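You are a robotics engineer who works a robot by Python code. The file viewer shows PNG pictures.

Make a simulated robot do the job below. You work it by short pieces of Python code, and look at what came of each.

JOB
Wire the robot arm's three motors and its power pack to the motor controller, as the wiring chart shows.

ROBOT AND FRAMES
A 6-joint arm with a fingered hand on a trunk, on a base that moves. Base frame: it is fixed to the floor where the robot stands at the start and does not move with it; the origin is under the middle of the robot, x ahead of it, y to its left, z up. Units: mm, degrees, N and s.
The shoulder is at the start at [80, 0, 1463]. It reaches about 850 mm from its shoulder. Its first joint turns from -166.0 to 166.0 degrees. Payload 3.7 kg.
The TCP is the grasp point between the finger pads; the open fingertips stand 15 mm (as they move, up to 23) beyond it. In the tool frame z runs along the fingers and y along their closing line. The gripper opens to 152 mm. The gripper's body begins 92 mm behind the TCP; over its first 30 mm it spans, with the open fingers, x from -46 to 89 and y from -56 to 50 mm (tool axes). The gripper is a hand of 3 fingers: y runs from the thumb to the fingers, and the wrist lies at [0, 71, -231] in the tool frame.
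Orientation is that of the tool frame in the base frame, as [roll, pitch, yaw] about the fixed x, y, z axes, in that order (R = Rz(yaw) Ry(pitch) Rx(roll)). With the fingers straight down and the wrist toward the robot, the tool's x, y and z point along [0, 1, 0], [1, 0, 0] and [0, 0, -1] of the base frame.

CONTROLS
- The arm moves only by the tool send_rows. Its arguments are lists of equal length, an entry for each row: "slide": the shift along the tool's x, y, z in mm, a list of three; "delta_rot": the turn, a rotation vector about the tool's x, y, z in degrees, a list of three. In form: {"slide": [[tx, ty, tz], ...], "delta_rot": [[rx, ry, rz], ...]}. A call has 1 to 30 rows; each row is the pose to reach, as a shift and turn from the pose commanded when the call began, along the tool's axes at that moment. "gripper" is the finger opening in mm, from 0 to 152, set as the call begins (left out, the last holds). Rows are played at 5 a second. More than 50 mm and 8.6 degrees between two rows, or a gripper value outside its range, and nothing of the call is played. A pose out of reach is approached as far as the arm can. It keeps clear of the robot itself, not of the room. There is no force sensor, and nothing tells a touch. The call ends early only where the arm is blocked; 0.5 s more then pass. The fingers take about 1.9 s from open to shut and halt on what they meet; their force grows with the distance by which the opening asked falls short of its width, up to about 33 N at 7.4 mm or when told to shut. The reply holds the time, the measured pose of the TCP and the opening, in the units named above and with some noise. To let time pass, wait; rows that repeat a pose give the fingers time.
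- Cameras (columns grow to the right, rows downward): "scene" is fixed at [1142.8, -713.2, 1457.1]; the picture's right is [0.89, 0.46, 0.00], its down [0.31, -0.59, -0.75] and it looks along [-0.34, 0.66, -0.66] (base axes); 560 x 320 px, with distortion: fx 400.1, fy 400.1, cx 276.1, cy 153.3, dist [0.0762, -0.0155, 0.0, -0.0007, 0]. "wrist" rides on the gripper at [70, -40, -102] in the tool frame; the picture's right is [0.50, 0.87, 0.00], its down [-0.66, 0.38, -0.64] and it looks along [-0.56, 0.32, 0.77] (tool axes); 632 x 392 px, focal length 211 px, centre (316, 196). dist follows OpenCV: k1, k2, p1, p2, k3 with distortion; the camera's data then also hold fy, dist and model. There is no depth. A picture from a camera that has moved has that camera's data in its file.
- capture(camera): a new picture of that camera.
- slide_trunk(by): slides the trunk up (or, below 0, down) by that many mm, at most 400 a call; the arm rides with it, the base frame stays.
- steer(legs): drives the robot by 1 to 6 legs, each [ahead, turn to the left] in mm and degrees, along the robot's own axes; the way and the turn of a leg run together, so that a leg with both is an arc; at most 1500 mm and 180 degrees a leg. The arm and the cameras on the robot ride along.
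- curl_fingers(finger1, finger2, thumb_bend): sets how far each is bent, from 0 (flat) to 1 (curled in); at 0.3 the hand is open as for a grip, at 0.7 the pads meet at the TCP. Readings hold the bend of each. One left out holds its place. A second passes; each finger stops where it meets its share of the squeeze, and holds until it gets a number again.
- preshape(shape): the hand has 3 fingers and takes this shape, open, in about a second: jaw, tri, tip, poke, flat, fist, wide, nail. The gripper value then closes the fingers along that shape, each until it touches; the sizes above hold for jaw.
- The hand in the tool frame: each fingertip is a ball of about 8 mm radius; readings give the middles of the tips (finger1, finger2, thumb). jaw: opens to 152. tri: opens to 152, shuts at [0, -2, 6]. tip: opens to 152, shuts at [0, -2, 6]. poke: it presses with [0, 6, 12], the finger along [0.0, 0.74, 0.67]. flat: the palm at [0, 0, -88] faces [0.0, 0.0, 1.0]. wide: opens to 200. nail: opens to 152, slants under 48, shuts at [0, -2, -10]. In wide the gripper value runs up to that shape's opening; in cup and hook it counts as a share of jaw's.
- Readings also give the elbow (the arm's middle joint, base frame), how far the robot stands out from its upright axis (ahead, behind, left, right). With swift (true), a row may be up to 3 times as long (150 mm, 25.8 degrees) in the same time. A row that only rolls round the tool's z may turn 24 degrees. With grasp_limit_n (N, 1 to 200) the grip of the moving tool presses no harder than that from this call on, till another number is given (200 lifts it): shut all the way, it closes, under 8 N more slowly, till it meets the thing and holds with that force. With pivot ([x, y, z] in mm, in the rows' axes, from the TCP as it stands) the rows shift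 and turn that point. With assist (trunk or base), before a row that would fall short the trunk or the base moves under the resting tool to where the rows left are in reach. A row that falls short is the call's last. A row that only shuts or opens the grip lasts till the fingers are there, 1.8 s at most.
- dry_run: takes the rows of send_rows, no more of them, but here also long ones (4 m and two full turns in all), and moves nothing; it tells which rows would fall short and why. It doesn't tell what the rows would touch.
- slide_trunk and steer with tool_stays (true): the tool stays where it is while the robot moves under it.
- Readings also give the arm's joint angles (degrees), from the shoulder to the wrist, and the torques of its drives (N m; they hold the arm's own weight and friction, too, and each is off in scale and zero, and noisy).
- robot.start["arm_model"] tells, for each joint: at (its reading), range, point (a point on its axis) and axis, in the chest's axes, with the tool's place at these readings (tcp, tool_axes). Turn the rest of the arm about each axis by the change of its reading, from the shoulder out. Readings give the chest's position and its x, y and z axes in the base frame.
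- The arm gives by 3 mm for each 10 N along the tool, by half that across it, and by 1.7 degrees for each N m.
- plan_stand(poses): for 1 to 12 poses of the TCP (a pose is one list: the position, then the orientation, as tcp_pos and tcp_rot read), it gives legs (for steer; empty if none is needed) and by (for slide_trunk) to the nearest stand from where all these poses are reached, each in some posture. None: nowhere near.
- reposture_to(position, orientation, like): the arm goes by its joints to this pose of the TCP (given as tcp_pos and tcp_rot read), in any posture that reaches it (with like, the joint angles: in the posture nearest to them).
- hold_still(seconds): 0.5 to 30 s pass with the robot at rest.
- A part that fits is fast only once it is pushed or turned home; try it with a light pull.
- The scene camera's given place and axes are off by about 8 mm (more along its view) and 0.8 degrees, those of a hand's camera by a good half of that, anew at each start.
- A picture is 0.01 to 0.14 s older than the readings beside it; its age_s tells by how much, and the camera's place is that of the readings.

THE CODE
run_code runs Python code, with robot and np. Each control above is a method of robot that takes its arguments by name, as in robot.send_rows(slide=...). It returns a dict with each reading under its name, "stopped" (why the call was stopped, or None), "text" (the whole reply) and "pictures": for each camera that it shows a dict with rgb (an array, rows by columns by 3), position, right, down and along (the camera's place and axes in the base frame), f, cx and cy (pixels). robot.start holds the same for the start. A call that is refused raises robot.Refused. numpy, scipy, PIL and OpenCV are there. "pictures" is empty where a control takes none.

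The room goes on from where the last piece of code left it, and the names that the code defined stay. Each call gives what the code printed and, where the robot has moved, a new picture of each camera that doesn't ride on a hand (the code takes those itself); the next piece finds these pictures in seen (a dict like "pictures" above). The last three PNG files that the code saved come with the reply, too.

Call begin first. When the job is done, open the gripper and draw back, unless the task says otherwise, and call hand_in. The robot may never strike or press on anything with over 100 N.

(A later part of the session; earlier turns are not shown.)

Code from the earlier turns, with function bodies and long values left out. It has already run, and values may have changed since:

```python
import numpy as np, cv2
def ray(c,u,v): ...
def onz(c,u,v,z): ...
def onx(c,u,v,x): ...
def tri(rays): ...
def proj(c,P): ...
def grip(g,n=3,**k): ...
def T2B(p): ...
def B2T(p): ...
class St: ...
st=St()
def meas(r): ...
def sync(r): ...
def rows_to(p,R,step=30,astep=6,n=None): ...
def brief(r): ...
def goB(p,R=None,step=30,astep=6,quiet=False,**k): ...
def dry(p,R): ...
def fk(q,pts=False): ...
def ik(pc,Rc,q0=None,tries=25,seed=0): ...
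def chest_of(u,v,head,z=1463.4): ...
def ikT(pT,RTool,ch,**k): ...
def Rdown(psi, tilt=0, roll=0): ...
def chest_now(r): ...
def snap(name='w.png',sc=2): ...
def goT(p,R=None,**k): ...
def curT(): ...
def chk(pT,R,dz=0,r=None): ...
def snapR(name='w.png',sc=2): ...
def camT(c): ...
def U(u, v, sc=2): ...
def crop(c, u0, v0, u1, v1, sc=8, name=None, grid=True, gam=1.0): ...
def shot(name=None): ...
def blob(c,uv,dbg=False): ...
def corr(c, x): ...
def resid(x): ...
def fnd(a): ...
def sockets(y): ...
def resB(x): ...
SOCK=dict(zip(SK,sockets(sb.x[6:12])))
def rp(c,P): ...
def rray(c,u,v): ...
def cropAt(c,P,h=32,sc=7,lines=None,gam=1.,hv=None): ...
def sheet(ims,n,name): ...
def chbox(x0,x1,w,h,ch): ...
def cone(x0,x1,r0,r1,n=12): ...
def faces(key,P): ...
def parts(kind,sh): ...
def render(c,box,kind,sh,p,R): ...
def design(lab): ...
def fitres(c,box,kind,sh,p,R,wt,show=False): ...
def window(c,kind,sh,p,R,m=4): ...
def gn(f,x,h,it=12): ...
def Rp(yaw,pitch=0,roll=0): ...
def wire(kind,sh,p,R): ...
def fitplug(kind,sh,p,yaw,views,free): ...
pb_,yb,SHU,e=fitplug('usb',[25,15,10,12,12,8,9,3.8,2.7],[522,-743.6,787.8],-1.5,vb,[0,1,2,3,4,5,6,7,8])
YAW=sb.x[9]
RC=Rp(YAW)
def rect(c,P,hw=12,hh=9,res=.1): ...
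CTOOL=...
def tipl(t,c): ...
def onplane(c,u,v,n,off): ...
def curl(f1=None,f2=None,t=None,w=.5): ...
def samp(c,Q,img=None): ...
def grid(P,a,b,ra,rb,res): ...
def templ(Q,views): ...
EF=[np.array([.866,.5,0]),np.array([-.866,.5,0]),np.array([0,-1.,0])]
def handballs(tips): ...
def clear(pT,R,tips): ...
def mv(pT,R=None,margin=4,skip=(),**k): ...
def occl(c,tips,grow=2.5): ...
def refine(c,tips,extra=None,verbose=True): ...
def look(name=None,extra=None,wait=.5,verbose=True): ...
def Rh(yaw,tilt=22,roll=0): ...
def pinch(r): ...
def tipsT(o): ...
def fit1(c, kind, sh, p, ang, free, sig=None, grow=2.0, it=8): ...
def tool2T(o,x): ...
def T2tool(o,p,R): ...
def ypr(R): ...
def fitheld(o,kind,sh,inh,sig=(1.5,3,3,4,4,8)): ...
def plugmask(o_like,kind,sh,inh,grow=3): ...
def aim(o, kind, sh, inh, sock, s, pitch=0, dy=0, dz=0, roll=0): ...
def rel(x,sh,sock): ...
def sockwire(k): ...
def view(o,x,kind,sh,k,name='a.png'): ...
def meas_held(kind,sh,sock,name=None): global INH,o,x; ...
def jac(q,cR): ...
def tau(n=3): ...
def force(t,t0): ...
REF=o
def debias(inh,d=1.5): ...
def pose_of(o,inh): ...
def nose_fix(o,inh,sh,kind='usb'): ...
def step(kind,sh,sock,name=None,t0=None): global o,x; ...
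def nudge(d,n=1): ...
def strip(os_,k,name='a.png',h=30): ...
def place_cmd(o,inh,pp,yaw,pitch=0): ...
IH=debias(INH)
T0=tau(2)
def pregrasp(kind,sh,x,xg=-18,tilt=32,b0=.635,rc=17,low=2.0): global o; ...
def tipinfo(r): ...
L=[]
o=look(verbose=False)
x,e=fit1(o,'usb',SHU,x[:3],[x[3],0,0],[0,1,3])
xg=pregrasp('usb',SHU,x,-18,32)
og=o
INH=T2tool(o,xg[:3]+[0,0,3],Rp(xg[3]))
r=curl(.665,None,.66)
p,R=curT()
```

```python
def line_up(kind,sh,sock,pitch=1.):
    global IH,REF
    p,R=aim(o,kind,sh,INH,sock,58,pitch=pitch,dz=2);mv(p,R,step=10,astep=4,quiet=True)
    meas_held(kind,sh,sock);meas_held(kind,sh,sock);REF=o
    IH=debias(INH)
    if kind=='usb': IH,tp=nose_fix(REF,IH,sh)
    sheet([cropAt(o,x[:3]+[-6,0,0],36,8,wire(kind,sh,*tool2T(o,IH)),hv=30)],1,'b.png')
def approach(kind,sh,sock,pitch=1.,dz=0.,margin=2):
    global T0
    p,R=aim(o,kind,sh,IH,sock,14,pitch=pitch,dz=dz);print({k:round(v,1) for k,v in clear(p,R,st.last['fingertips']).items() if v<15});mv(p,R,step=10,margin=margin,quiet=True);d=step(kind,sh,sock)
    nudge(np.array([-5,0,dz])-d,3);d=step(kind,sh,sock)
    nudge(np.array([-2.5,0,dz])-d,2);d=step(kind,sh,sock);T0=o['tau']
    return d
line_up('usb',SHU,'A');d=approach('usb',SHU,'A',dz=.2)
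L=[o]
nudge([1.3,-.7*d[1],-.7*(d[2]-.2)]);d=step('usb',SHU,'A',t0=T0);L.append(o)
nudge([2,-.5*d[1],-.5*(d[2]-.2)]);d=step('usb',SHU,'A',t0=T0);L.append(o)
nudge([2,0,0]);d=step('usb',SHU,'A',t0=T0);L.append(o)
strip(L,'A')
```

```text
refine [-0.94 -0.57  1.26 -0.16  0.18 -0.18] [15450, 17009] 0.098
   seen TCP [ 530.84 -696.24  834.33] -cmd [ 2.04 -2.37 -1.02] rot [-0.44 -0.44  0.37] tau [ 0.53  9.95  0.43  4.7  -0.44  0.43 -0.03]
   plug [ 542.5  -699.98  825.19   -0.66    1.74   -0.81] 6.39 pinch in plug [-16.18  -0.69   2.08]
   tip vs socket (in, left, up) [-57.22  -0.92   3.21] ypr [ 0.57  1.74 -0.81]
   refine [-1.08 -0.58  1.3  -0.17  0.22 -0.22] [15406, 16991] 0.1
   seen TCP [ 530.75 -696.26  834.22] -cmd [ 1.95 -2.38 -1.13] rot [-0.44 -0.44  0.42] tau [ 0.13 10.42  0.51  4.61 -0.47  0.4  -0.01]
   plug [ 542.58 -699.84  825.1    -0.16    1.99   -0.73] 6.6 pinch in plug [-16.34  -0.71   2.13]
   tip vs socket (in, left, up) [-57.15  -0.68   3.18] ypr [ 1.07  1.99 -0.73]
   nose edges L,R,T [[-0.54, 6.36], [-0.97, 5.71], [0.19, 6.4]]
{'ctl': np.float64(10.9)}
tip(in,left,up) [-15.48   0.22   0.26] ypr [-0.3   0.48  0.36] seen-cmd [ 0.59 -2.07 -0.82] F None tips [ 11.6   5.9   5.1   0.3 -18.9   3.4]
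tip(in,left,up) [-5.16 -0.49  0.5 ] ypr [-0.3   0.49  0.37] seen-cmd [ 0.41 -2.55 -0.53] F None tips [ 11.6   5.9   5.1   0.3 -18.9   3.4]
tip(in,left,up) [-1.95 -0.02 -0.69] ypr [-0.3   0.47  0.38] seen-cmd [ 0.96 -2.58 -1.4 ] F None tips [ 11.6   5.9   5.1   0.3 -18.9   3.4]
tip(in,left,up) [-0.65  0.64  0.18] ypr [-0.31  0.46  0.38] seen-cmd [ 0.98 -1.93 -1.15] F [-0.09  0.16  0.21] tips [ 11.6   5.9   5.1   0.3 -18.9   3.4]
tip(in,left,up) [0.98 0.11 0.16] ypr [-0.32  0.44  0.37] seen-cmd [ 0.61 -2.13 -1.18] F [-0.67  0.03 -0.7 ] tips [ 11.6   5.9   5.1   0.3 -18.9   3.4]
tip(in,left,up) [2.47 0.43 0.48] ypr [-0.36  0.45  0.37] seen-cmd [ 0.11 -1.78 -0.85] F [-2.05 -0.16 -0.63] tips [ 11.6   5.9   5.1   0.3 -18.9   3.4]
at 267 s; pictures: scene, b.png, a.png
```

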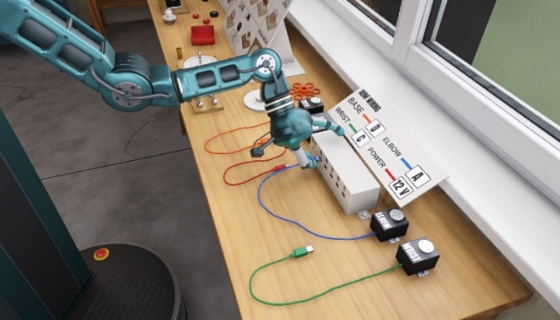

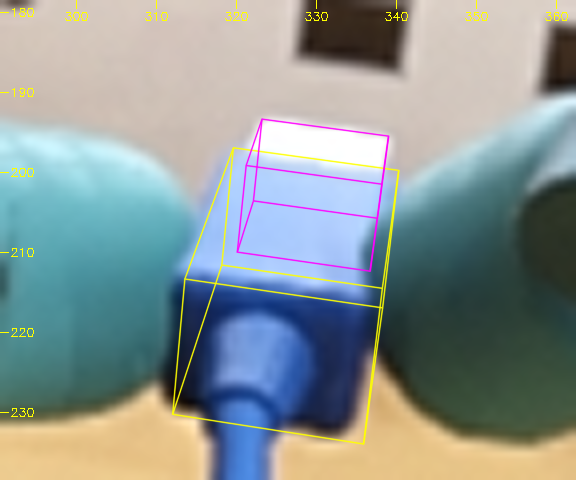

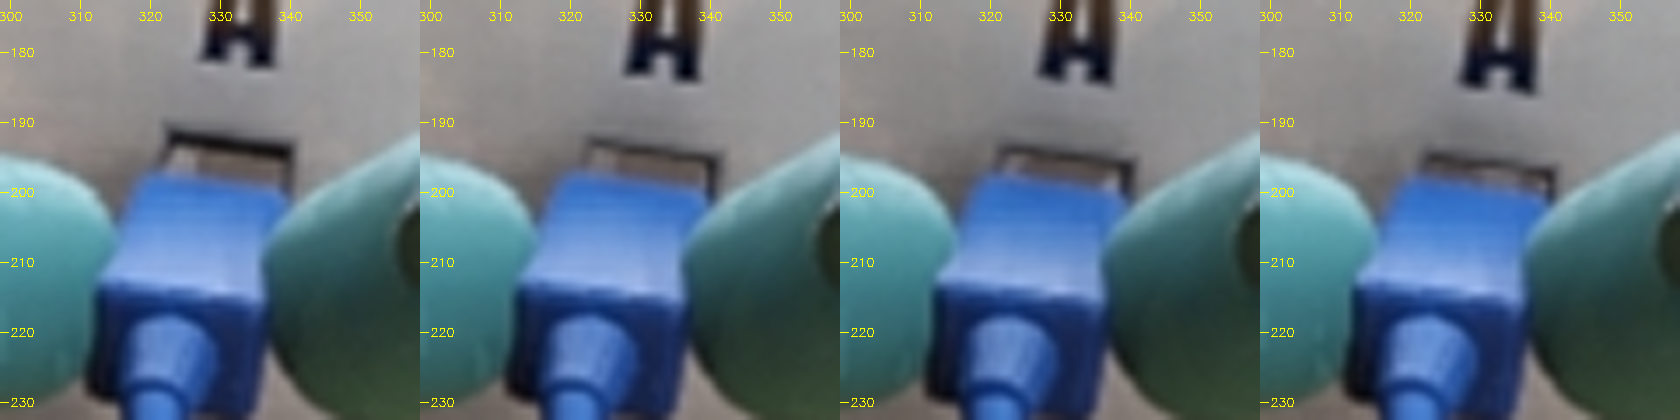

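```python
def shift_of(a,b,P,hw=9,hh=11):
    u,v=np.round(rp(CTOOL,P)).astype(int);k=5
    A=cv2.resize(a['rgb'][::-1,::-1][v-hh:v+hh,u-hw:u+hw].copy(),None,fx=k,fy=k,interpolation=cv2.INTER_CUBIC)
    B=cv2.resize(b['rgb'][::-1,::-1][v-hh-12:v+hh+12,u-hw-12:u+hw+12].copy(),None,fx=k,fy=k,interpolation=cv2.INTER_CUBIC)
    m=cv2.matchTemplate(B,A,cv2.TM_CCOEFF_NORMED);j,i=np.unravel_index(m.argmax(),m.shape)
    return np.array([i/k-12,j/k-12])
def feed(kind,sh,sock,n,ds=1.5,fmax=10,slipmax=3):
    L=[]
    for i in range(n):
        nudge([ds,0,0]);d=step(kind,sh,sock,t0=T0);L.append(o)
        s_=shift_of(REF,o,IH[0]+IH[1]@[-sh[0],0,1.5]);print('    rear shift px',s_)
        if np.linalg.norm(force(o['tau'],T0))>fmax or np.linalg.norm(s_)>slipmax:break
    return L
L=feed('usb',SHU,'A',8);strip(L,'A')
```

```text
tip(in,left,up) [ 3.34 -0.24  0.81] ypr [-0.36  0.41  0.37] seen-cmd [-0.53 -2.44 -0.51] F [-2.63  0.03 -0.24] tips [ 11.6   5.9   5.1   0.3 -18.9   3.4]
    rear shift px [0.2 0.2]
tip(in,left,up) [5.35 0.13 0.43] ypr [-0.37  0.42  0.37] seen-cmd [-0.01 -2.08 -0.89] F [-1.48 -0.23 -1.07] tips [  9.6   6.5   4.4   0.3 -18.9   3.4]
    rear shift px [0.8 1.2]
tip(in,left,up) [7.29 0.52 0.6 ] ypr [-0.36  0.42  0.39] seen-cmd [ 0.44 -1.7  -0.73] F [-0.7  -0.19 -0.22] tips [  8.5   4.9   4.1   0.3 -18.9   3.4]
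    rear shift px [1. 2.]
tip(in,left,up) [7.64 0.24 0.84] ypr [-0.37  0.42  0.4 ] seen-cmd [-0.72 -1.96 -0.49] F [-1.61 -0.26 -0.9 ] tips [  8.5   4.9   4.1   0.3 -18.9   3.4]
    rear shift px [1.  2.2]
tip(in,left,up) [ 9.91 -0.08  0.02] ypr [-0.31  0.41  0.4 ] seen-cmd [ 0.04 -2.32 -1.3 ] F [-0.8  -1.99 -1.16] tips [  2.1   0.7   0.3  -0.2 -25.2   3. ]
    rear shift px [ 4.4 11.6]
at 276 s; pictures: scene, a.png
```

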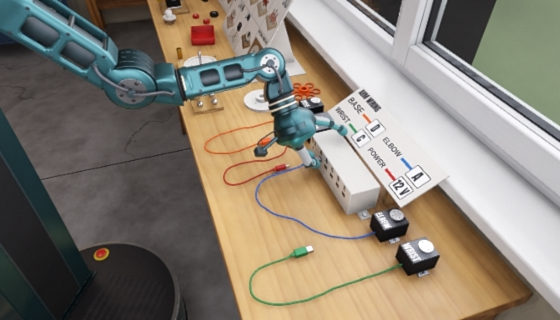

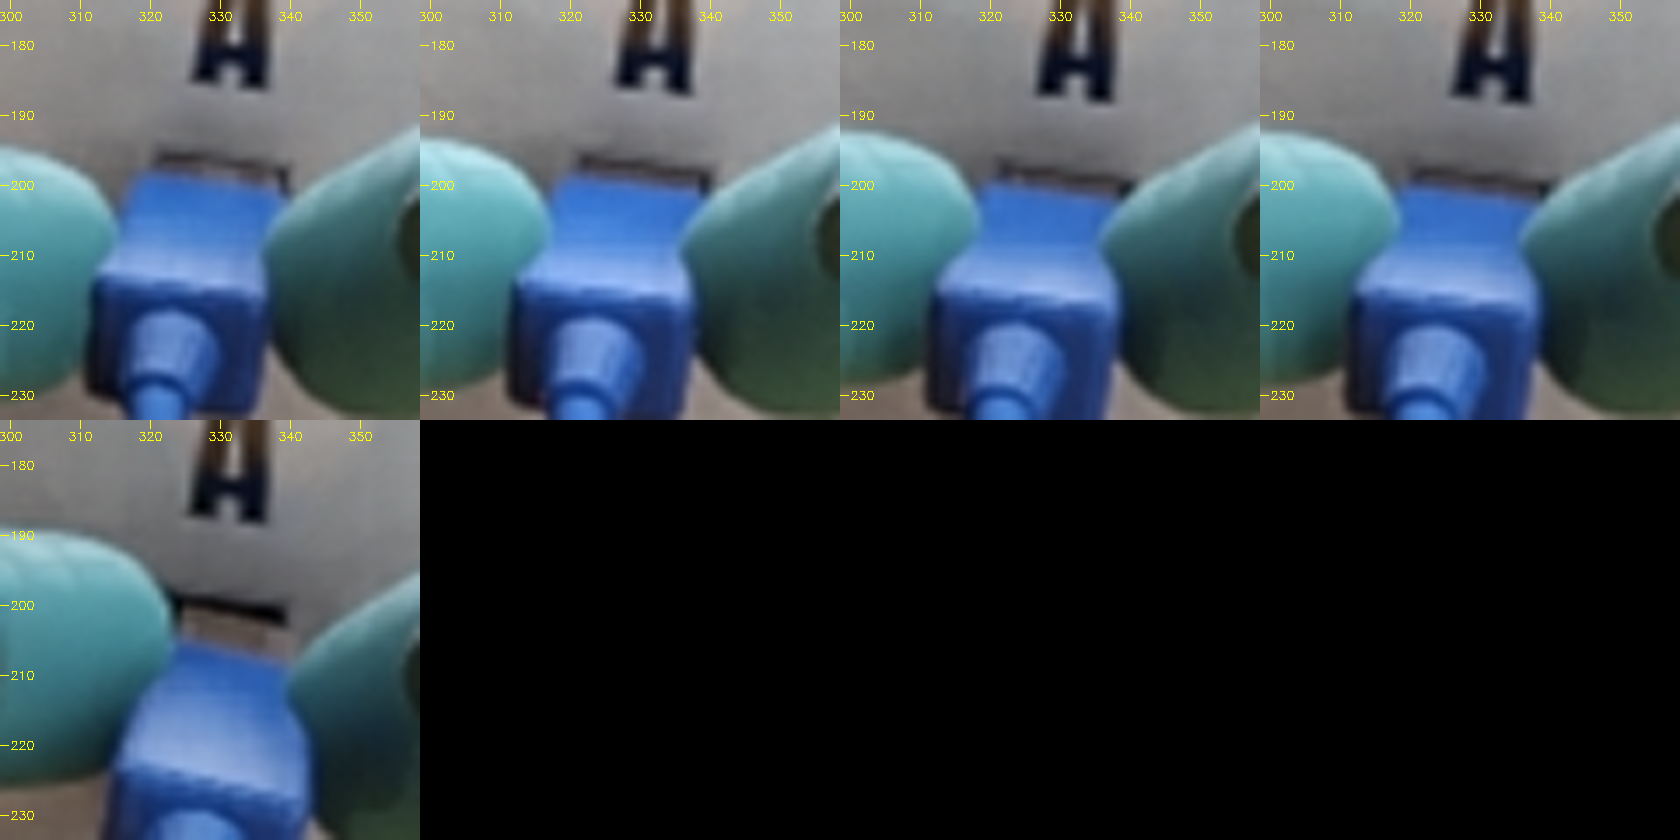

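```python
o1=o
nudge([-10,0,0],4);nudge([-70,0,-5],8)
o=look('w.png');print(tipinfo(st.last))
INH=(IH[0]+IH[1]@[-9,-3,-2],IH[1]@Rp(3,3,8))
meas_held('usb',SHU,'A');meas_held('usb',SHU,'A')
sheet([crop(o1,285,180,370,260,7),cropAt(o,x[:3]+[-10,0,0],42,7,wire('usb',SHU,x[:3],Rp(*x[3:])),hv=40)],2,'a.png')
```

```text
refine [ 0.43  0.65  0.3   0.04  0.03 -0.1 ] [17379, 17158] 0.055
   seen TCP [ 516.44 -693.58  826.51] -cmd [-0.33 -1.59 -2.17] rot [-0.07  0.07  0.13] tau [ 0.05 10.48  0.51  4.71 -0.48  0.39  0.01]
('f1 r,z', array([9.2, 4.6]), 'th', array([19.7,  6.1]), 'D', np.float64(26.2))
   refine [ 0.49  0.64  0.36  0.03  0.03 -0.1 ] [17296, 17167] 0.061
   seen TCP [ 516.56 -693.59  826.6 ] -cmd [-0.21 -1.61 -2.08] rot [-0.07  0.05  0.13] tau [ 0.26 10.19  0.44  4.76 -0.49  0.41 -0.01]
   plug [ 517.93 -698.02  815.42    4.43    1.25    2.46] 8.36 pinch in plug [-4.05 -0.59  3.75]
   tip vs socket (in, left, up) [-81.88   1.51  -6.64] ypr [5.66 1.25 2.46]
   refine [ 0.4   0.75  0.38  0.04  0.03 -0.1 ] [17324, 17162] 0.058
   seen TCP [ 516.55 -693.59  826.58] -cmd [-0.22 -1.6  -2.09] rot [-0.07  0.06  0.13] tau [ 0.28 10.25  0.36  4.41 -0.47  0.38  0.01]
   plug [ 517.35 -698.02  815.57    4.54    0.85    2.42] 7.76 pinch in plug [-3.52 -0.64  3.54]
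   tip vs socket (in, left, up) [-82.47   1.52  -6.57] ypr [5.77 0.85 2.42]
at 281 s; pictures: scene, w.png, a.png
```

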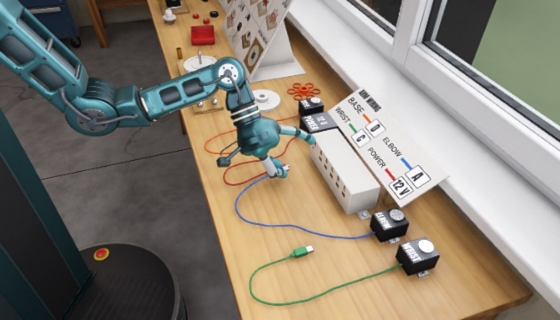

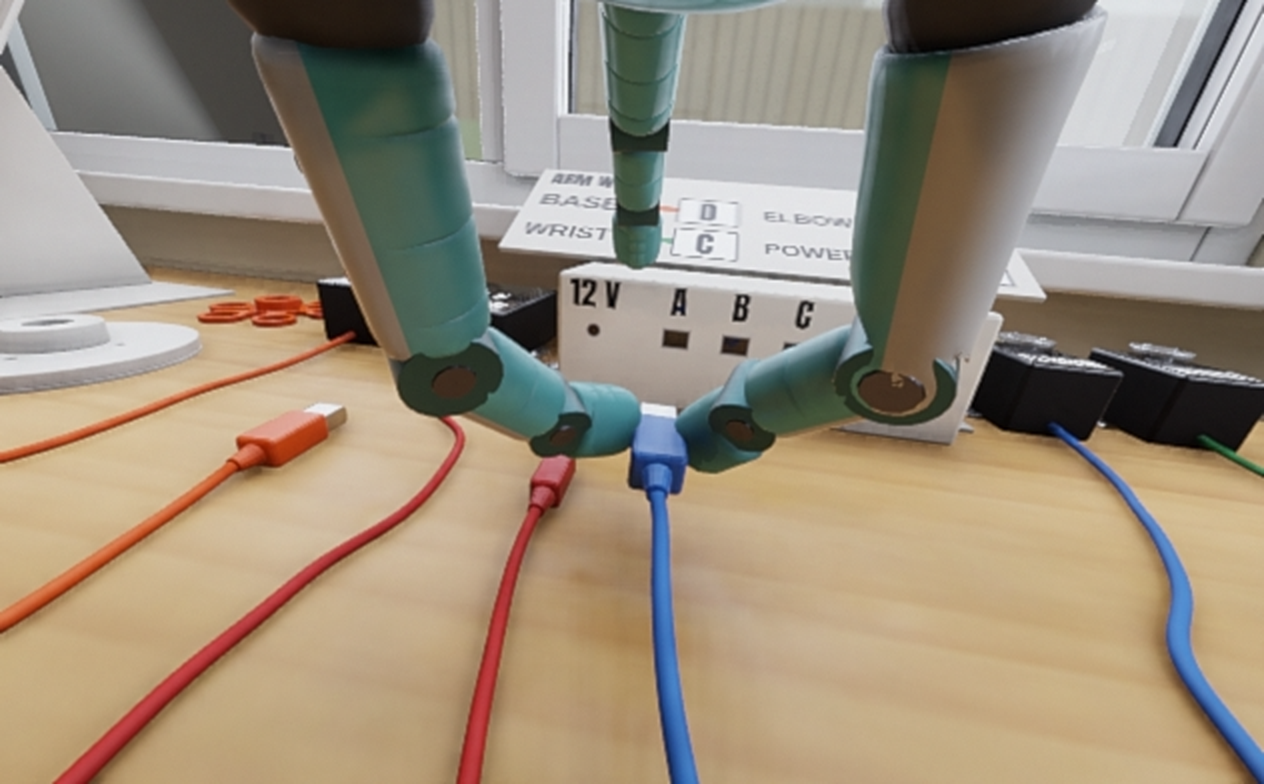

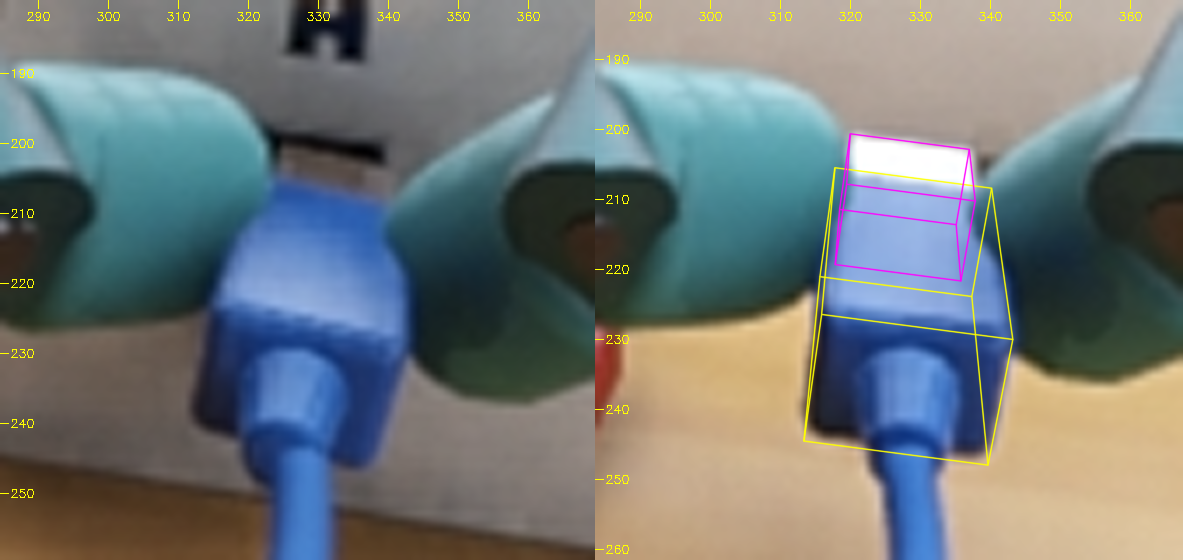

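```python
IH=debias(INH)
p,R=place_cmd(o,IH,[508,-712,810],YAW,0);mv(p,R,step=10,quiet=True)
p,R=place_cmd(o,IH,[508,-712,793],YAW,0);mv(p,R,step=8,skip=('table',),quiet=True)
o=look(None,plugmask(o,'usb',SHU,IH),verbose=False);print(pose_of(o,IH),tipsT(o)[[0,2]].ravel());T0=tau(2)
p,R=place_cmd(o,IH,[508,-712,789],YAW,0);mv(p,R,step=2,skip=('table',),quiet=True);print(force(tau(2),T0))
L=[look(verbose=False)]
r=curl(None,None,.63);print(tipinfo(r));L.append(look(verbose=False))
r=curl(.635,None,None);print(tipinfo(r));L.append(look(verbose=False))
p,R=curT();mv(p+[-3,0,14],step=4,skip=('table',),quiet=True);mv(p+[-10,0,18],Rh(YAW,32),step=4,skip=('table',),quiet=True)
o=look(verbose=False);x,e=fit1(o,'usb',SHU,[508,-712,787.9],[YAW,0,0],[0,1,3]);x,e=fit1(o,'usb',SHU,x[:3],[x[3],0,0],[0,1,3]);print(x,e)
sheet([crop(q,280,180,364,260,5) for q in L]+[cropAt(o,x[:3]+[-10,0,0],42,5,wire('usb',SHU,x[:3],Rp(*x[3:])),hv=40)],4,'a.png')
```

```text
[ 508.44 -712.89  793.68   -1.3     0.11    0.1 ] [ 505.28 -700.35  798.28  501.86 -726.28  797.49]
[ 0.19 -0.09 -0.37]
{'thumb_bend': 0.63} [[15.9, 8.8, 4.9], [-75.5, 43.1, 5.2], [0.6, -20.7, 6.3]] [0.65, 0.28, 0.63]
('f1 r,z', array([18.2,  4.9]), 'th', array([20.7,  6.3]), 'D', np.float64(33.3))
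{'finger1': 0.635} [[19.6, 11.7, 6.8], [-75.5, 43.1, 5.2], [-0.1, -21.5, 6.3]] [0.62, 0.28, 0.63]
('f1 r,z', array([22.8,  6.8]), 'th', array([21.5,  6.3]), 'D', np.float64(38.6))
[ 510.02 -708.82  787.9     3.91    0.      0.  ] 7.8304724884106
at 295 s; pictures: scene, a.png
```

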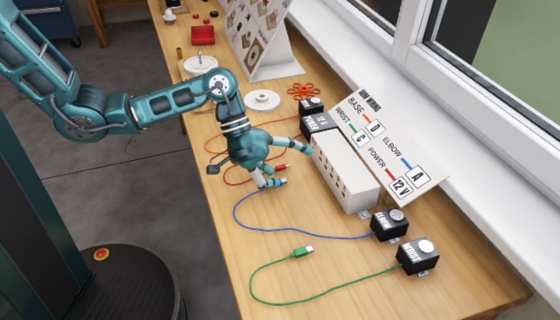

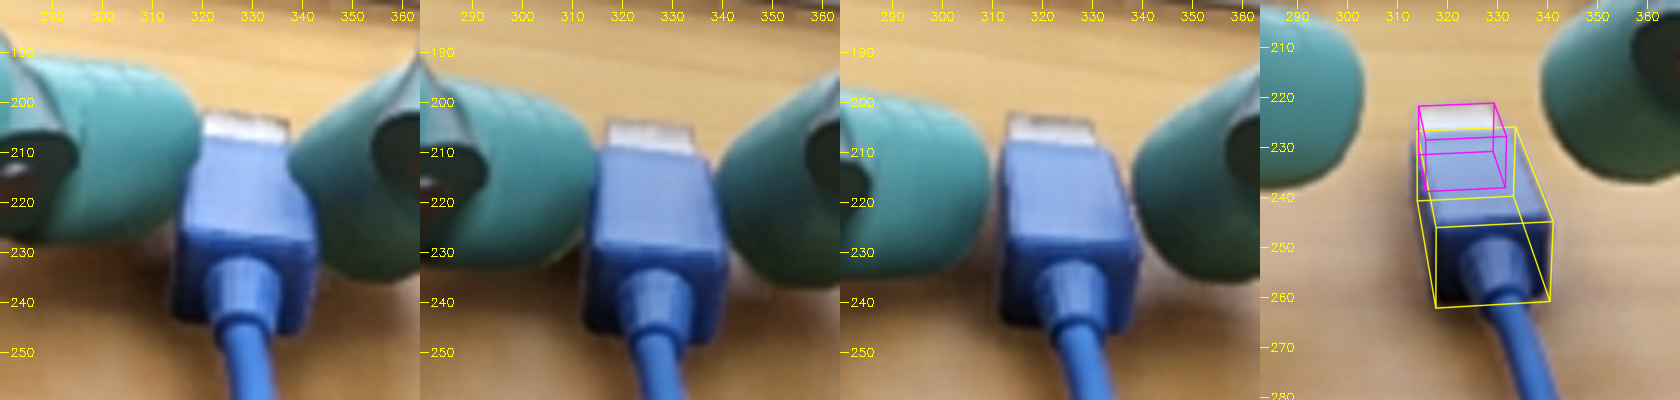

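```python
def setlimit(n):
    st.last=robot.send_rows(slide=[[0,0,0]],delta_rot=[[0,0,0]],grasp_limit_n=n)
xg=pregrasp('usb',SHU,x,-17,32)
curl(.652,None,.655);p,R=curT();mv(p+[0,0,-1.0],skip=('table',),quiet=True)
L=[look(verbose=False)]
setlimit(3);print(tipinfo(st.last))
r=curl(.69,None,.69,w=2);print(tipinfo(r));L.append(look(verbose=False))
for n in (6,10):
    t=np.array(st.last['fingertips'])
    if abs(t[0][2]-t[2][2])>4 or abs(t[0]@EF[0]-t[2]@EF[2])>9:break
    setlimit(n);st.last=robot.hold_still(seconds=1.5);print(n,tipinfo(st.last));L.append(look(verbose=False))
sheet([crop(q,280,180,364,250,5) for q in L],4,'a.png')
```

```text
{'finger1': 0.635, 'thumb_bend': 0.64} [[18.0, 11.2, 6.4], [-75.5, 43.1, 5.2], [0.2, -19.8, 5.9]] [0.63, 0.28, 0.64]
  plug [ 510.26 -708.65  787.9     4.7     0.      0.  ] 7.9
  plug [ 510.21 -708.23  787.9     5.37    0.      0.  ] 7.6
  F [ 0.22 -0.32 -0.01] tips [[-19.71  19.56   4.01]
 [-18.89 -16.63   3.78]]
{'finger1': 0.652, 'thumb_bend': 0.655} [[15.5, 8.8, 5.9], [-75.5, 43.1, 5.2], [-0.3, -17.4, 6.3]] [0.65, 0.28, 0.65]
('f1 r,z', array([17.8,  5.9]), 'th', array([18.1,  5.1]), 'D', np.float64(30.7))
{'finger1': 0.69, 'thumb_bend': 0.69} [[14.9, 9.0, 7.2], [-75.5, 43.1, 5.2], [0.0, -15.2, 7.5]] [0.65, 0.28, 0.67]
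('f1 r,z', array([17.4,  7.2]), 'th', array([15.2,  7.5]), 'D', np.float64(28.4))
6 ('f1 r,z', array([17.4,  7.2]), 'th', array([15.2,  7.5]), 'D', np.float64(28.4))
10 ('f1 r,z', array([17.4,  7.2]), 'th', array([15.2,  7.5]), 'D', np.float64(28.4))
at 313 s; pictures: scene, a.png
```

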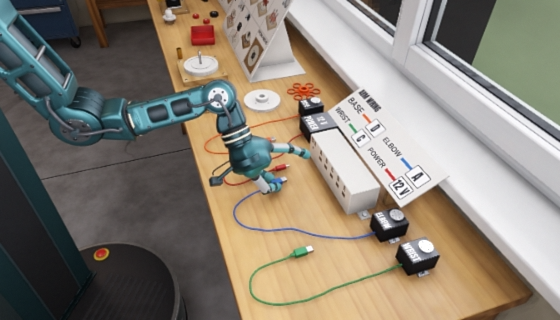

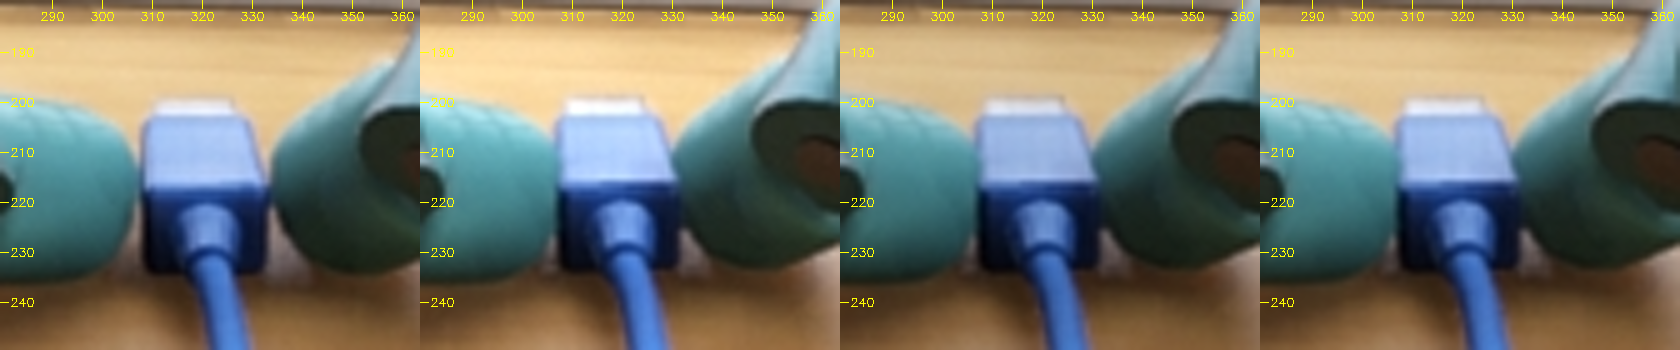

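```python
L=[]
for n in (6,9,12,16):
    t=np.array(st.last['fingertips'])
    if abs(t[0][2]-t[2][2])>3 or abs(t[0]@EF[0]-t[2]@EF[2])>8:break
    setlimit(n);r=curl(.69,None,.69,w=1.5);print(n,tipinfo(r),r['joint torques']);L.append(look(verbose=False))
sheet([crop(q,280,180,364,250,5) for q in L],4,'a.png')
```

```text
{'finger1': 0.69, 'thumb_bend': 0.69} [[16.2, 9.0, 7.7], [-75.5, 43.1, 5.2], [0.3, -13.7, 8.7]] [0.64, 0.28, 0.69]
6 ('f1 r,z', array([18.5,  7.7]), 'th', array([13.7,  8.7]), 'D', np.float64(27.7)) [-0.24, 7.59, 0.71, 3.44, 0.03, 0.17, -0.15]
{'finger1': 0.69, 'thumb_bend': 0.69} [[17.2, 10.2, 7.7], [-75.5, 43.1, 5.2], [0.2, -9.9, 5.1]] [0.63, 0.28, 0.68]
9 ('f1 r,z', array([20. ,  7.7]), 'th', array([9.9, 5.1]), 'D', np.float64(26.5)) [-0.68, 6.88, 0.3, 3.12, 0.12, -0.08, -0.32]
at 320 s; pictures: scene, a.png
```

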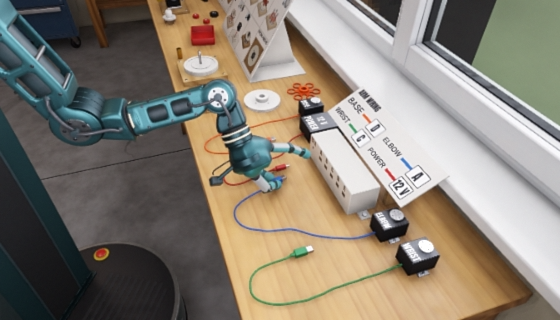

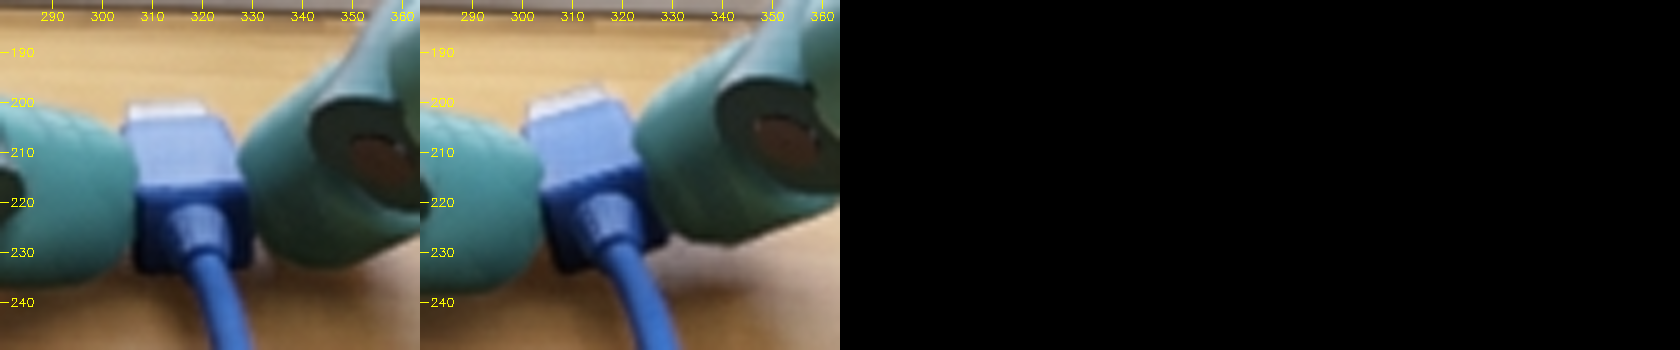

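```python
def release(b=.635):
    r=curl(None,None,b);r=curl(b,None,None);return r
release();p,R=curT();mv(p+[0,0,14],step=4,skip=('table',),quiet=True)
def relocate(kind,sh,x):
    global o
    o=look(verbose=False)
    for _ in range(2): x,e=fit1(o,kind,sh,x[:3],[x[3],0,0],[0,1,3])
    print('  plug',x,round(e,1));return x
x=relocate('usb',SHU,xg)
def take(kind,sh,x,xg=-18,tilt=32,b0=.635,bt=(.658,.648),lim=6,rc=17,low=2.0):
    global INH,og
    xg=pregrasp(kind,sh,x,xg,tilt,b0=b0,rc=rc,low=low);og=o
    INH=T2tool(o,xg[:3],Rp(xg[3]))
    curl(bt[0],None,bt[1]);p,R=curT();mv(p+[0,0,-.7],skip=('table',),quiet=True)
    setlimit(lim);r=curl(.72,None,.72,w=1.5);print(tipinfo(r))
    p,R=curT();mv(p+[0,0,12],skip=('table',),quiet=True,step=4);mv(p+[5,0,40],quiet=True,step=8)
    meas_held(kind,sh,'A');meas_held(kind,sh,'A');print(tipinfo(st.last))
    sheet([crop(og,280,170,364,250,6),cropAt(o,x_now()[:3]+[-10,0,0],42,6,wire(kind,sh,*tool2T(o,INH)),hv=40)],2,'a.png')
def x_now(): return pose_of(o,INH)
take('usb',SHU,x)
```

```text
{'thumb_bend': 0.635} [[15.8, 9.0, 7.6], [-75.5, 43.1, 5.2], [-0.1, -20.2, 4.9]] [0.65, 0.28, 0.63]
{'finger1': 0.635} [[17.1, 10.7, 5.5], [-75.5, 43.1, 5.2], [0.1, -20.4, 4.6]] [0.64, 0.28, 0.63]
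  plug [ 511.58 -706.83  787.9     6.07    0.      0.  ] 8.3
{'finger1': 0.635, 'thumb_bend': 0.64} [[18.1, 11.2, 6.2], [-75.5, 43.1, 5.2], [-0.1, -20.4, 5.7]] [0.63, 0.28, 0.64]
  plug [ 511.58 -706.83  787.9     6.07    0.      0.  ] 8.6
  plug [ 511.29 -706.39  787.9     6.91    0.      0.  ] 7.4
  F [0.05 0.06 0.44] tips [[-19.15  18.95   3.54]
 [-19.51 -17.51   4.08]]
{'finger1': 0.658, 'thumb_bend': 0.648} [[15.3, 9.7, 5.8], [-75.5, 43.1, 5.2], [-0.1, -20.4, 5.7]] [0.65, 0.28, 0.64]
{'finger1': 0.72, 'thumb_bend': 0.72} [[13.7, 8.3, 7.5], [-75.5, 43.1, 5.2], [0.3, -17.1, 6.2]] [0.66, 0.28, 0.65]
('f1 r,z', array([16. ,  7.5]), 'th', array([17.1,  6.2]), 'D', np.float64(28.7))
   refine [-0.28 -0.08  0.79 -0.03 -0.02  0.05] [16198, 20631] 0.052
   seen TCP [ 501.84 -708.08  842.36] -cmd [-0.61 -2.66 -0.31] rot [-0.19 -0.15 -0.15] tau [ 0.19  9.13  0.33  4.67 -0.34  0.5   0.02]
   plug [ 513.87 -704.54  829.97    9.63    0.91   -1.18] 6.45 pinch in plug [-16.11  -1.07   2.15]
   tip vs socket (in, left, up) [-85.95  -4.09   7.83] ypr [10.86  0.91 -1.18]
   refine [-0.42 -0.4   0.72 -0.08  0.02  0.09] [16248, 20632] 0.053
   seen TCP [ 501.65 -708.07  842.17] -cmd [-0.8  -2.64 -0.5 ] rot [-0.14 -0.18 -0.12] tau [ 0.19  9.53  0.18  4.68 -0.35  0.46  0.  ]
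   plug [ 513.67 -704.52  829.78    9.65    0.96   -1.14] 6.35 pinch in plug [-16.1   -1.07   2.16]
   tip vs socket (in, left, up) [-86.15  -4.06   7.66] ypr [10.88  0.96 -1.14]
('f1 r,z', array([16.9,  6.8]), 'th', array([16.1,  7. ]), 'D', np.float64(28.1))
at 340 s; pictures: scene, a.png
```

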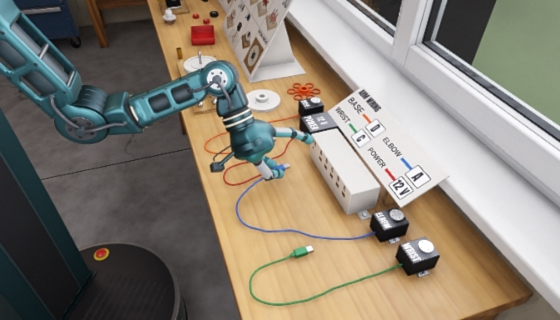

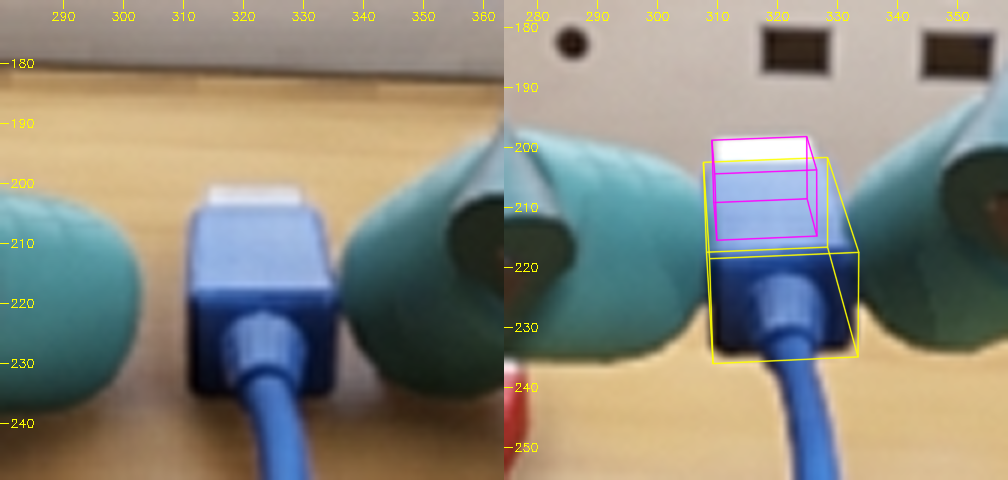

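```python
SOCK['gap']=SOCK['A']-15*RC[:,1]
line_up('usb',SHU,'gap');d=approach('usb',SHU,'gap')
L=[o]
for i in range(6):
    nudge([1,0,0]);d=step('usb',SHU,'gap',t0=T0);L.append(o);s_=shift_of(REF,o,IH[0]+IH[1]@[-25,0,1.5]);print('     shift',s_)
    if force(o['tau'],T0)[0]<-2 or s_[1]>1.2:break
for i in range(3):
    nudge([-1,0,0]);d=step('usb',SHU,'gap',t0=T0);print('     shift',shift_of(REF,o,IH[0]+IH[1]@[-25,0,1.5]))
strip(L[-4:],'A');nudge([-6,0,0],2);
```

```text
refine [ 0.2   0.46  0.6  -0.07 -0.04  0.  ] [15049, 20410] 0.053
   seen TCP [ 530.04 -715.84  836.64] -cmd [ 0.3  -3.09 -0.32] rot [-0.21 -0.15  0.2 ] tau [ 0.23 10.94  0.28  4.68 -0.4   0.36 -0.04]
   plug [ 542.31 -714.37  824.24   -0.92    0.78   -0.38] 5.95 pinch in plug [-15.91  -1.03   2.13]
   tip vs socket (in, left, up) [-57.1   -0.36   2.08] ypr [ 0.31  0.78 -0.38]
   refine [ 0.19  0.53  0.66 -0.06 -0.04  0.  ] [15020, 20432] 0.055
   seen TCP [ 529.98 -715.82  836.68] -cmd [ 0.24 -3.07 -0.28] rot [-0.21 -0.15  0.21] tau [ 0.09 10.94  0.18  4.67 -0.4   0.39 -0.02]
   plug [ 542.25 -714.35  824.28   -0.9     0.78   -0.38] 6.12 pinch in plug [-15.91  -1.03   2.13]
   tip vs socket (in, left, up) [-57.16  -0.34   2.12] ypr [ 0.32  0.78 -0.38]
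   nose edges L,R,T [[-0.41, 4.84], [-0.17, 7.03], [0.21, 6.26]]
{}
tip(in,left,up) [-14.74   1.05  -1.03] ypr [-0.13  0.92  0.07] seen-cmd [-0.45 -1.96 -1.28] F None tips [ 15.    7.9   6.8   0.4 -16.1   7. ]
tip(in,left,up) [-4.55  0.52 -0.42] ypr [-0.24  0.89  0.1 ] seen-cmd [ 0.01 -1.42 -1.69] F None tips [ 15.    7.9   6.8   0.4 -16.1   7. ]
tip(in,left,up) [-2.88 -0.56  0.62] ypr [-0.23  0.84  0.11] seen-cmd [-0.37 -1.98 -1.05] F None tips [ 15.    7.9   6.8   0.4 -16.1   7. ]
tip(in,left,up) [-2.26 -0.88  0.78] ypr [-0.21  0.88  0.14] seen-cmd [-0.76 -2.3  -0.91] F [-0.97  0.24  0.68] tips [ 15.    7.9   6.8   0.4 -16.1   7. ]
     shift [0.  0.2]
tip(in,left,up) [-0.42 -0.61  0.9 ] ypr [-0.24  0.81  0.13] seen-cmd [ 0.09 -2.03 -0.76] F [ 0.11 -0.   -0.15] tips [ 14.6   7.6   7.8   0.1 -15.2   7.3]
     shift [-0.8  2.4]
tip(in,left,up) [-1.17 -0.22  0.64] ypr [-0.21  0.88  0.16] seen-cmd [ 0.33 -1.67 -1.05] F [ 1.09  0.43 -0.19] tips [ 14.6   7.6   7.8   0.1 -15.2   7.3]
     shift [-0.8  2.6]
tip(in,left,up) [-2.39 -0.8  -0.52] ypr [-0.24  0.91  0.09] seen-cmd [ 0.1  -2.21 -2.22] F [0.69 0.53 0.31] tips [ 14.6   7.6   7.8   0.1 -15.2   7.3]
     shift [-0.8  2.6]
tip(in,left,up) [-3.21 -0.47  0.38] ypr [-0.25  0.86  0.1 ] seen-cmd [ 0.29 -1.89 -1.3 ] F [ 1.05  0.24 -0.35] tips [ 14.6   7.6   7.8   0.1 -15.2   7.3]
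     shift [-0.8  2.6]
at 356 s; pictures: scene, b.png, a.png
```

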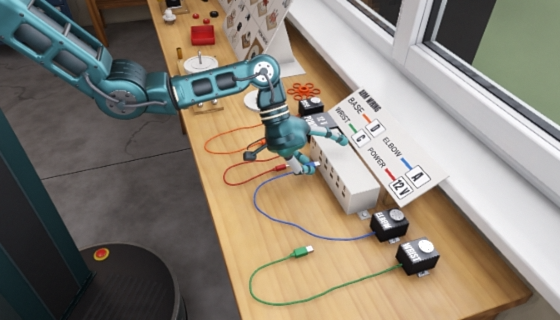

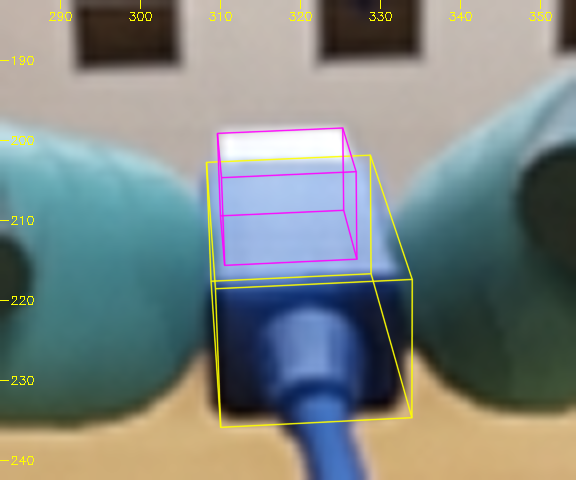

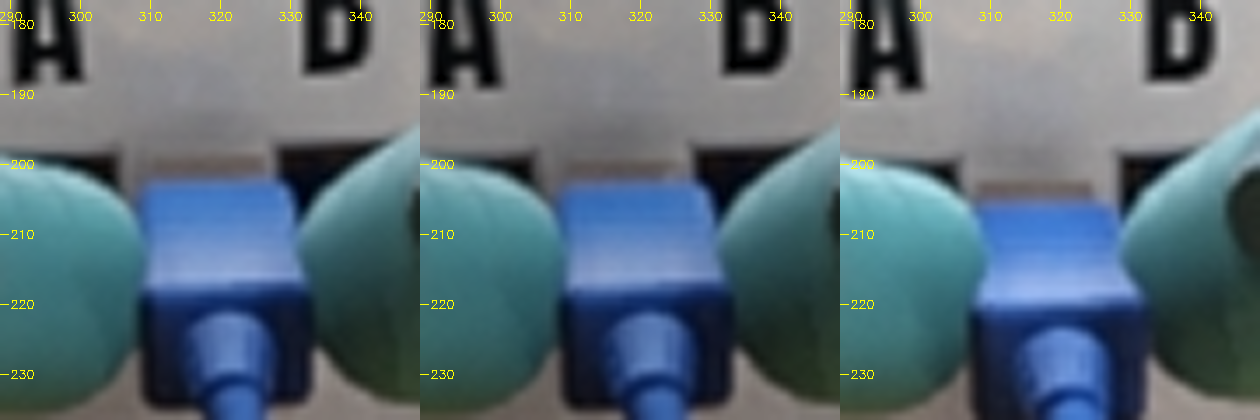

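```python
IHold=IH
nudge([-20,0,0],3);o=look(verbose=False,extra=plugmask(o,'usb',SHU,IH))
INH=(INH[0]+INH[1]@[-3,0,-.5],INH[1]@Rp(0,-2,0))
line_up('usb',SHU,'A',pitch=0.5)
print('tip moved in hand',IHold[1].T@((IH[0]+IH[1]@[11.24,0,0])-(IHold[0]+IHold[1]@[11.24,0,0])))
def approach(kind,sh,sock,pitch=1.,dz=0.,margin=2):
    global T0
    p,R=aim(o,kind,sh,IH,sock,14,pitch=pitch,dz=dz);print({k:round(v,1) for k,v in clear(p,R,st.last['fingertips']).items() if v<15});mv(p,R,step=10,margin=margin,quiet=True);d=step(kind,sh,sock)
    nudge(np.array([-7,0,dz])-d,3);d=step(kind,sh,sock);T0=(o['tau']+tau(2))/2
    nudge(np.array([-4,0,dz])-d,2);d=step(kind,sh,sock,t0=T0)
    return d
d=approach('usb',SHU,'A',pitch=.5);L=[o]
for i in range(7):
    nudge([1,-.4*d[1],-.4*d[2]]);d=step('usb',SHU,'A',t0=T0);L.append(o);s_=shift_of(REF,o,IH[0]+IH[1]@[-25,0,1.5]);print('     shift',s_)
    if force(o['tau'],T0)[0]<-1.3 or s_[1]>1.:break
strip(L,'A',h=22)
```

```text
refine [ 0.68 -0.09  0.55 -0.03 -0.05  0.01] [12906, 20591] 0.056
   seen TCP [ 531.94 -700.65  836.82] -cmd [-0.18 -2.21 -0.84] rot [ 0.12  0.27 -0.24] tau [ 0.25 10.95  0.47  4.5  -0.42  0.36 -0.04]
   plug [ 542.8  -697.39  823.83    0.69    1.9     1.01] 7.2 pinch in plug [-13.46  -2.18   2.63]
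   tip vs socket (in, left, up) [-56.99   1.94   1.89] ypr [1.91 1.9  1.01]
   refine [ 0.69 -0.18  0.68 -0.05 -0.06 -0.  ] [12816, 20606] 0.056
   seen TCP [ 532.05 -700.66  836.85] -cmd [-0.06 -2.21 -0.82] rot [ 0.11  0.24 -0.24] tau [ 0.23 10.7   0.5   4.51 -0.38  0.36  0.02]
   plug [ 542.92 -697.4   823.86    0.68    1.92    0.99] 7.24 pinch in plug [-13.46  -2.18   2.63]
   tip vs socket (in, left, up) [-56.87   1.93   1.93] ypr [1.91 1.92 0.99]
   nose edges L,R,T [[-0.36, 7.06], [-0.29, 6.0], [0.17, 5.71]]
tip moved in hand [-1.82  2.13 -0.94]
{}
tip(in,left,up) [-13.3   -0.63  -0.79] ypr [ 0.16  0.98 -0.  ] seen-cmd [ 0.51 -2.92 -1.8 ] F None tips [ 14.6   7.6   7.8   0.1 -15.2   7.3]
tip(in,left,up) [-8.    0.42  0.42] ypr [ 0.12  0.92 -0.1 ] seen-cmd [-0.47 -2.44 -1.35] F None tips [ 14.6   7.6   7.8   0.1 -15.2   7.3]
tip(in,left,up) [-3.91  0.55  0.64] ypr [ 0.13  0.9  -0.02] seen-cmd [-0.36 -1.93 -0.71] F [ 0.05 -0.06 -0.05] tips [ 14.6   7.6   7.8   0.1 -15.2   7.3]
tip(in,left,up) [-2.95  0.26  0.49] ypr [0.13 0.92 0.02] seen-cmd [-0.41 -2.   -0.61] F [-0.05  0.01  0.09] tips [ 14.6   7.6   7.8   0.1 -15.2   7.3]
     shift [0.  0.2]
tip(in,left,up) [-2.   -0.02  0.4 ] ypr [0.14 0.88 0.01] seen-cmd [-0.46 -2.17 -0.49] F [ 0.18 -0.18 -0.29] tips [ 14.6   7.6   7.8   0.1 -15.2   7.3]
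     shift [0.  0.2]
tip(in,left,up) [-0.97 -0.26  0.26] ypr [0.11 0.89 0.03] seen-cmd [-0.43 -2.42 -0.47] F [-0.02 -0.16 -0.33] tips [ 14.6   7.6   7.8   0.1 -15.2   7.3]
     shift [0. 0.]
tip(in,left,up) [-0.26  0.37 -0.68] ypr [ 0.09  0.88 -0.03] seen-cmd [-0.7  -1.86 -1.3 ] F [-1.04 -0.19 -0.12] tips [ 14.6   7.6   7.8   0.1 -15.2   7.3]
     shift [-0.2  0.6]
tip(in,left,up) [ 0.5   0.08 -0.51] ypr [0.11 0.91 0.01] seen-cmd [-0.96 -2.02 -1.42] F [-1.17 -0.04 -0.49] tips [ 14.6   7.6   7.8   0.1 -15.2   7.3]
     shift [-0.2  0.8]
tip(in,left,up) [ 2.38 -0.5  -0.58] ypr [0.14 0.92 0.03] seen-cmd [-0.09 -2.6  -1.7 ] F [-0.39  0.09  0.02] tips [ 14.6   7.6   7.8   0.3 -14.1   8.4]
     shift [0.2 3. ]
at 376 s; pictures: scene, b.png, a.png
```

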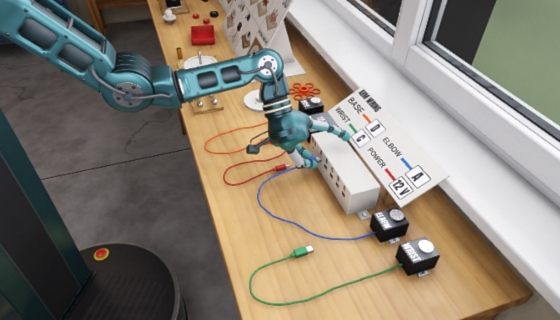

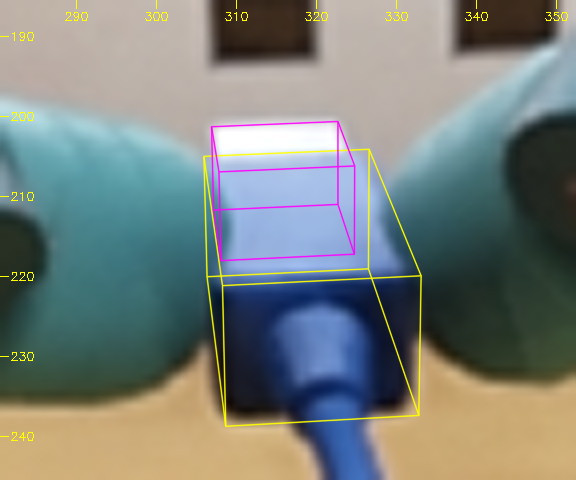

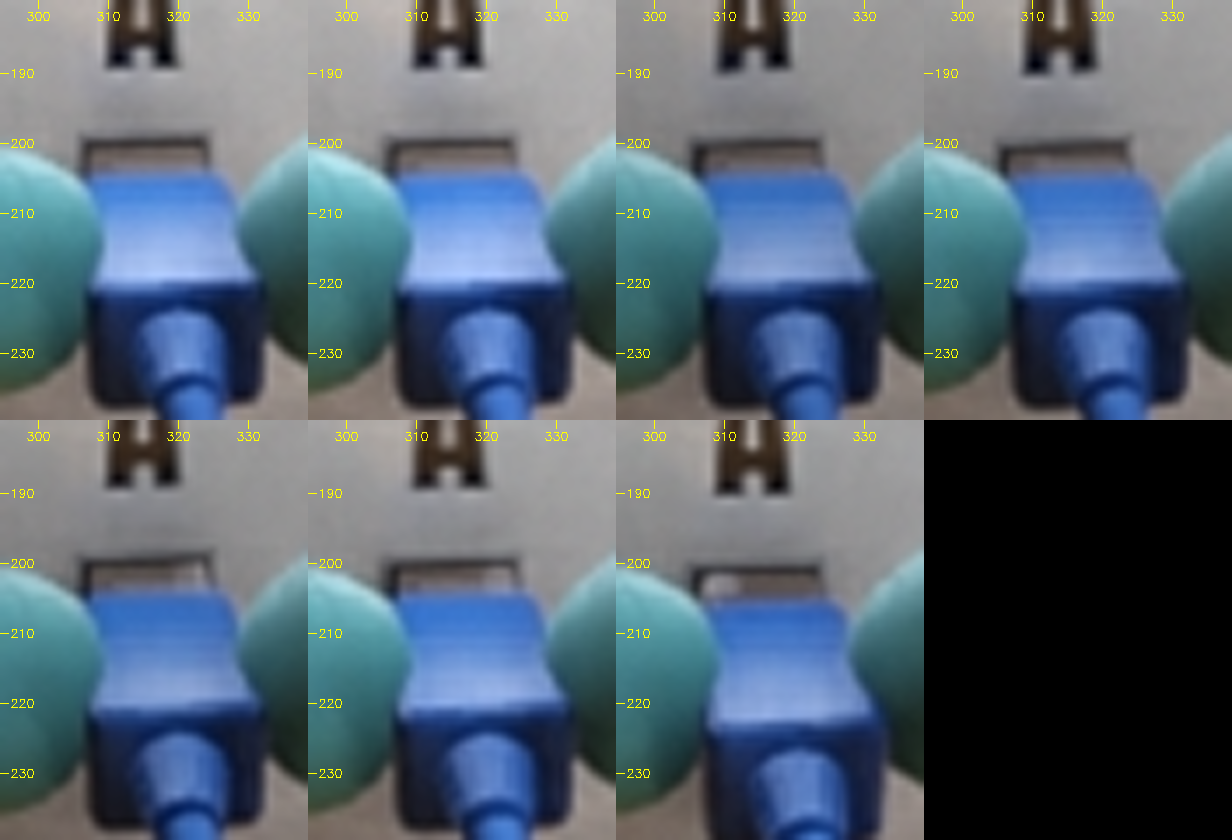

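```python
nudge([-8,0,0],3);nudge([-75,0,0],8);o=look(verbose=False)
INH=(INH[0]+INH[1]@[-3,0,-.5],INH[1]);meas_held('usb',SHU,'A');IH=debias(INH)
p,R=place_cmd(o,IH,[508,-712,795],YAW,0);mv(p,R,step=8,skip=('table',),quiet=True)
L=[look(verbose=False)]
for n in (8,11,14):
    t=np.array(st.last['fingertips'])
    if abs(t[0][2]-t[2][2])>4.5:break
    setlimit(n);r=curl(.8,None,.8,w=1.5);print(n,tipinfo(r),r['joint torques']);L.append(look(verbose=False))
sheet([crop(q,280,180,364,255,5) for q in L],4,'a.png')
```

```text
refine [ 1.37 -0.68 -0.32 -0.07 -0.03 -0.01] [17606, 21750] 0.058
   seen TCP [ 508.11 -701.38  836.74] -cmd [ 1.   -2.78 -0.29] rot [-0.01 -0.23 -0.2 ] tau [ 0.18 10.09  0.35  4.53 -0.44  0.38  0.  ]
   plug [ 516.02 -698.41  824.55   -0.64    4.94   -0.22] 6.43 pinch in plug [-10.06  -1.86   1.88]
   tip vs socket (in, left, up) [-83.77   0.09   3.21] ypr [ 0.59  4.94 -0.22]
{'finger1': 0.8, 'thumb_bend': 0.8} [[15.0, 9.2, 6.6], [-75.5, 43.1, 5.2], [-0.2, -10.5, 6.6]] [0.65, 0.28, 0.69]
8 ('f1 r,z', array([17.6,  6.6]), 'th', array([10.5,  6.6]), 'D', np.float64(24.9)) [0.09, 10.29, 0.21, 4.49, -0.46, 0.25, -0.02]
{'finger1': 0.8, 'thumb_bend': 0.8} [[12.9, 8.4, 6.7], [-75.5, 43.1, 5.2], [0.2, -8.8, 4.6]] [0.66, 0.28, 0.69]
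11 ('f1 r,z', array([15.4,  6.7]), 'th', array([8.8, 4.6]), 'D', np.float64(21.5)) [0.17, 10.27, 0.25, 4.58, -0.45, 0.3, -0.04]
{'finger1': 0.8, 'thumb_bend': 0.8} [[15.0, 8.3, 7.6], [-75.5, 43.1, 5.2], [-0.2, -4.8, 3.9]] [0.65, 0.28, 0.69]
14 ('f1 r,z', array([17.1,  7.6]), 'th', array([4.8, 3.9]), 'D', np.float64(20.4)) [0.44, 10.24, 0.53, 4.47, -0.42, 0.28, -0.03]
at 392 s; pictures: scene, a.png
```

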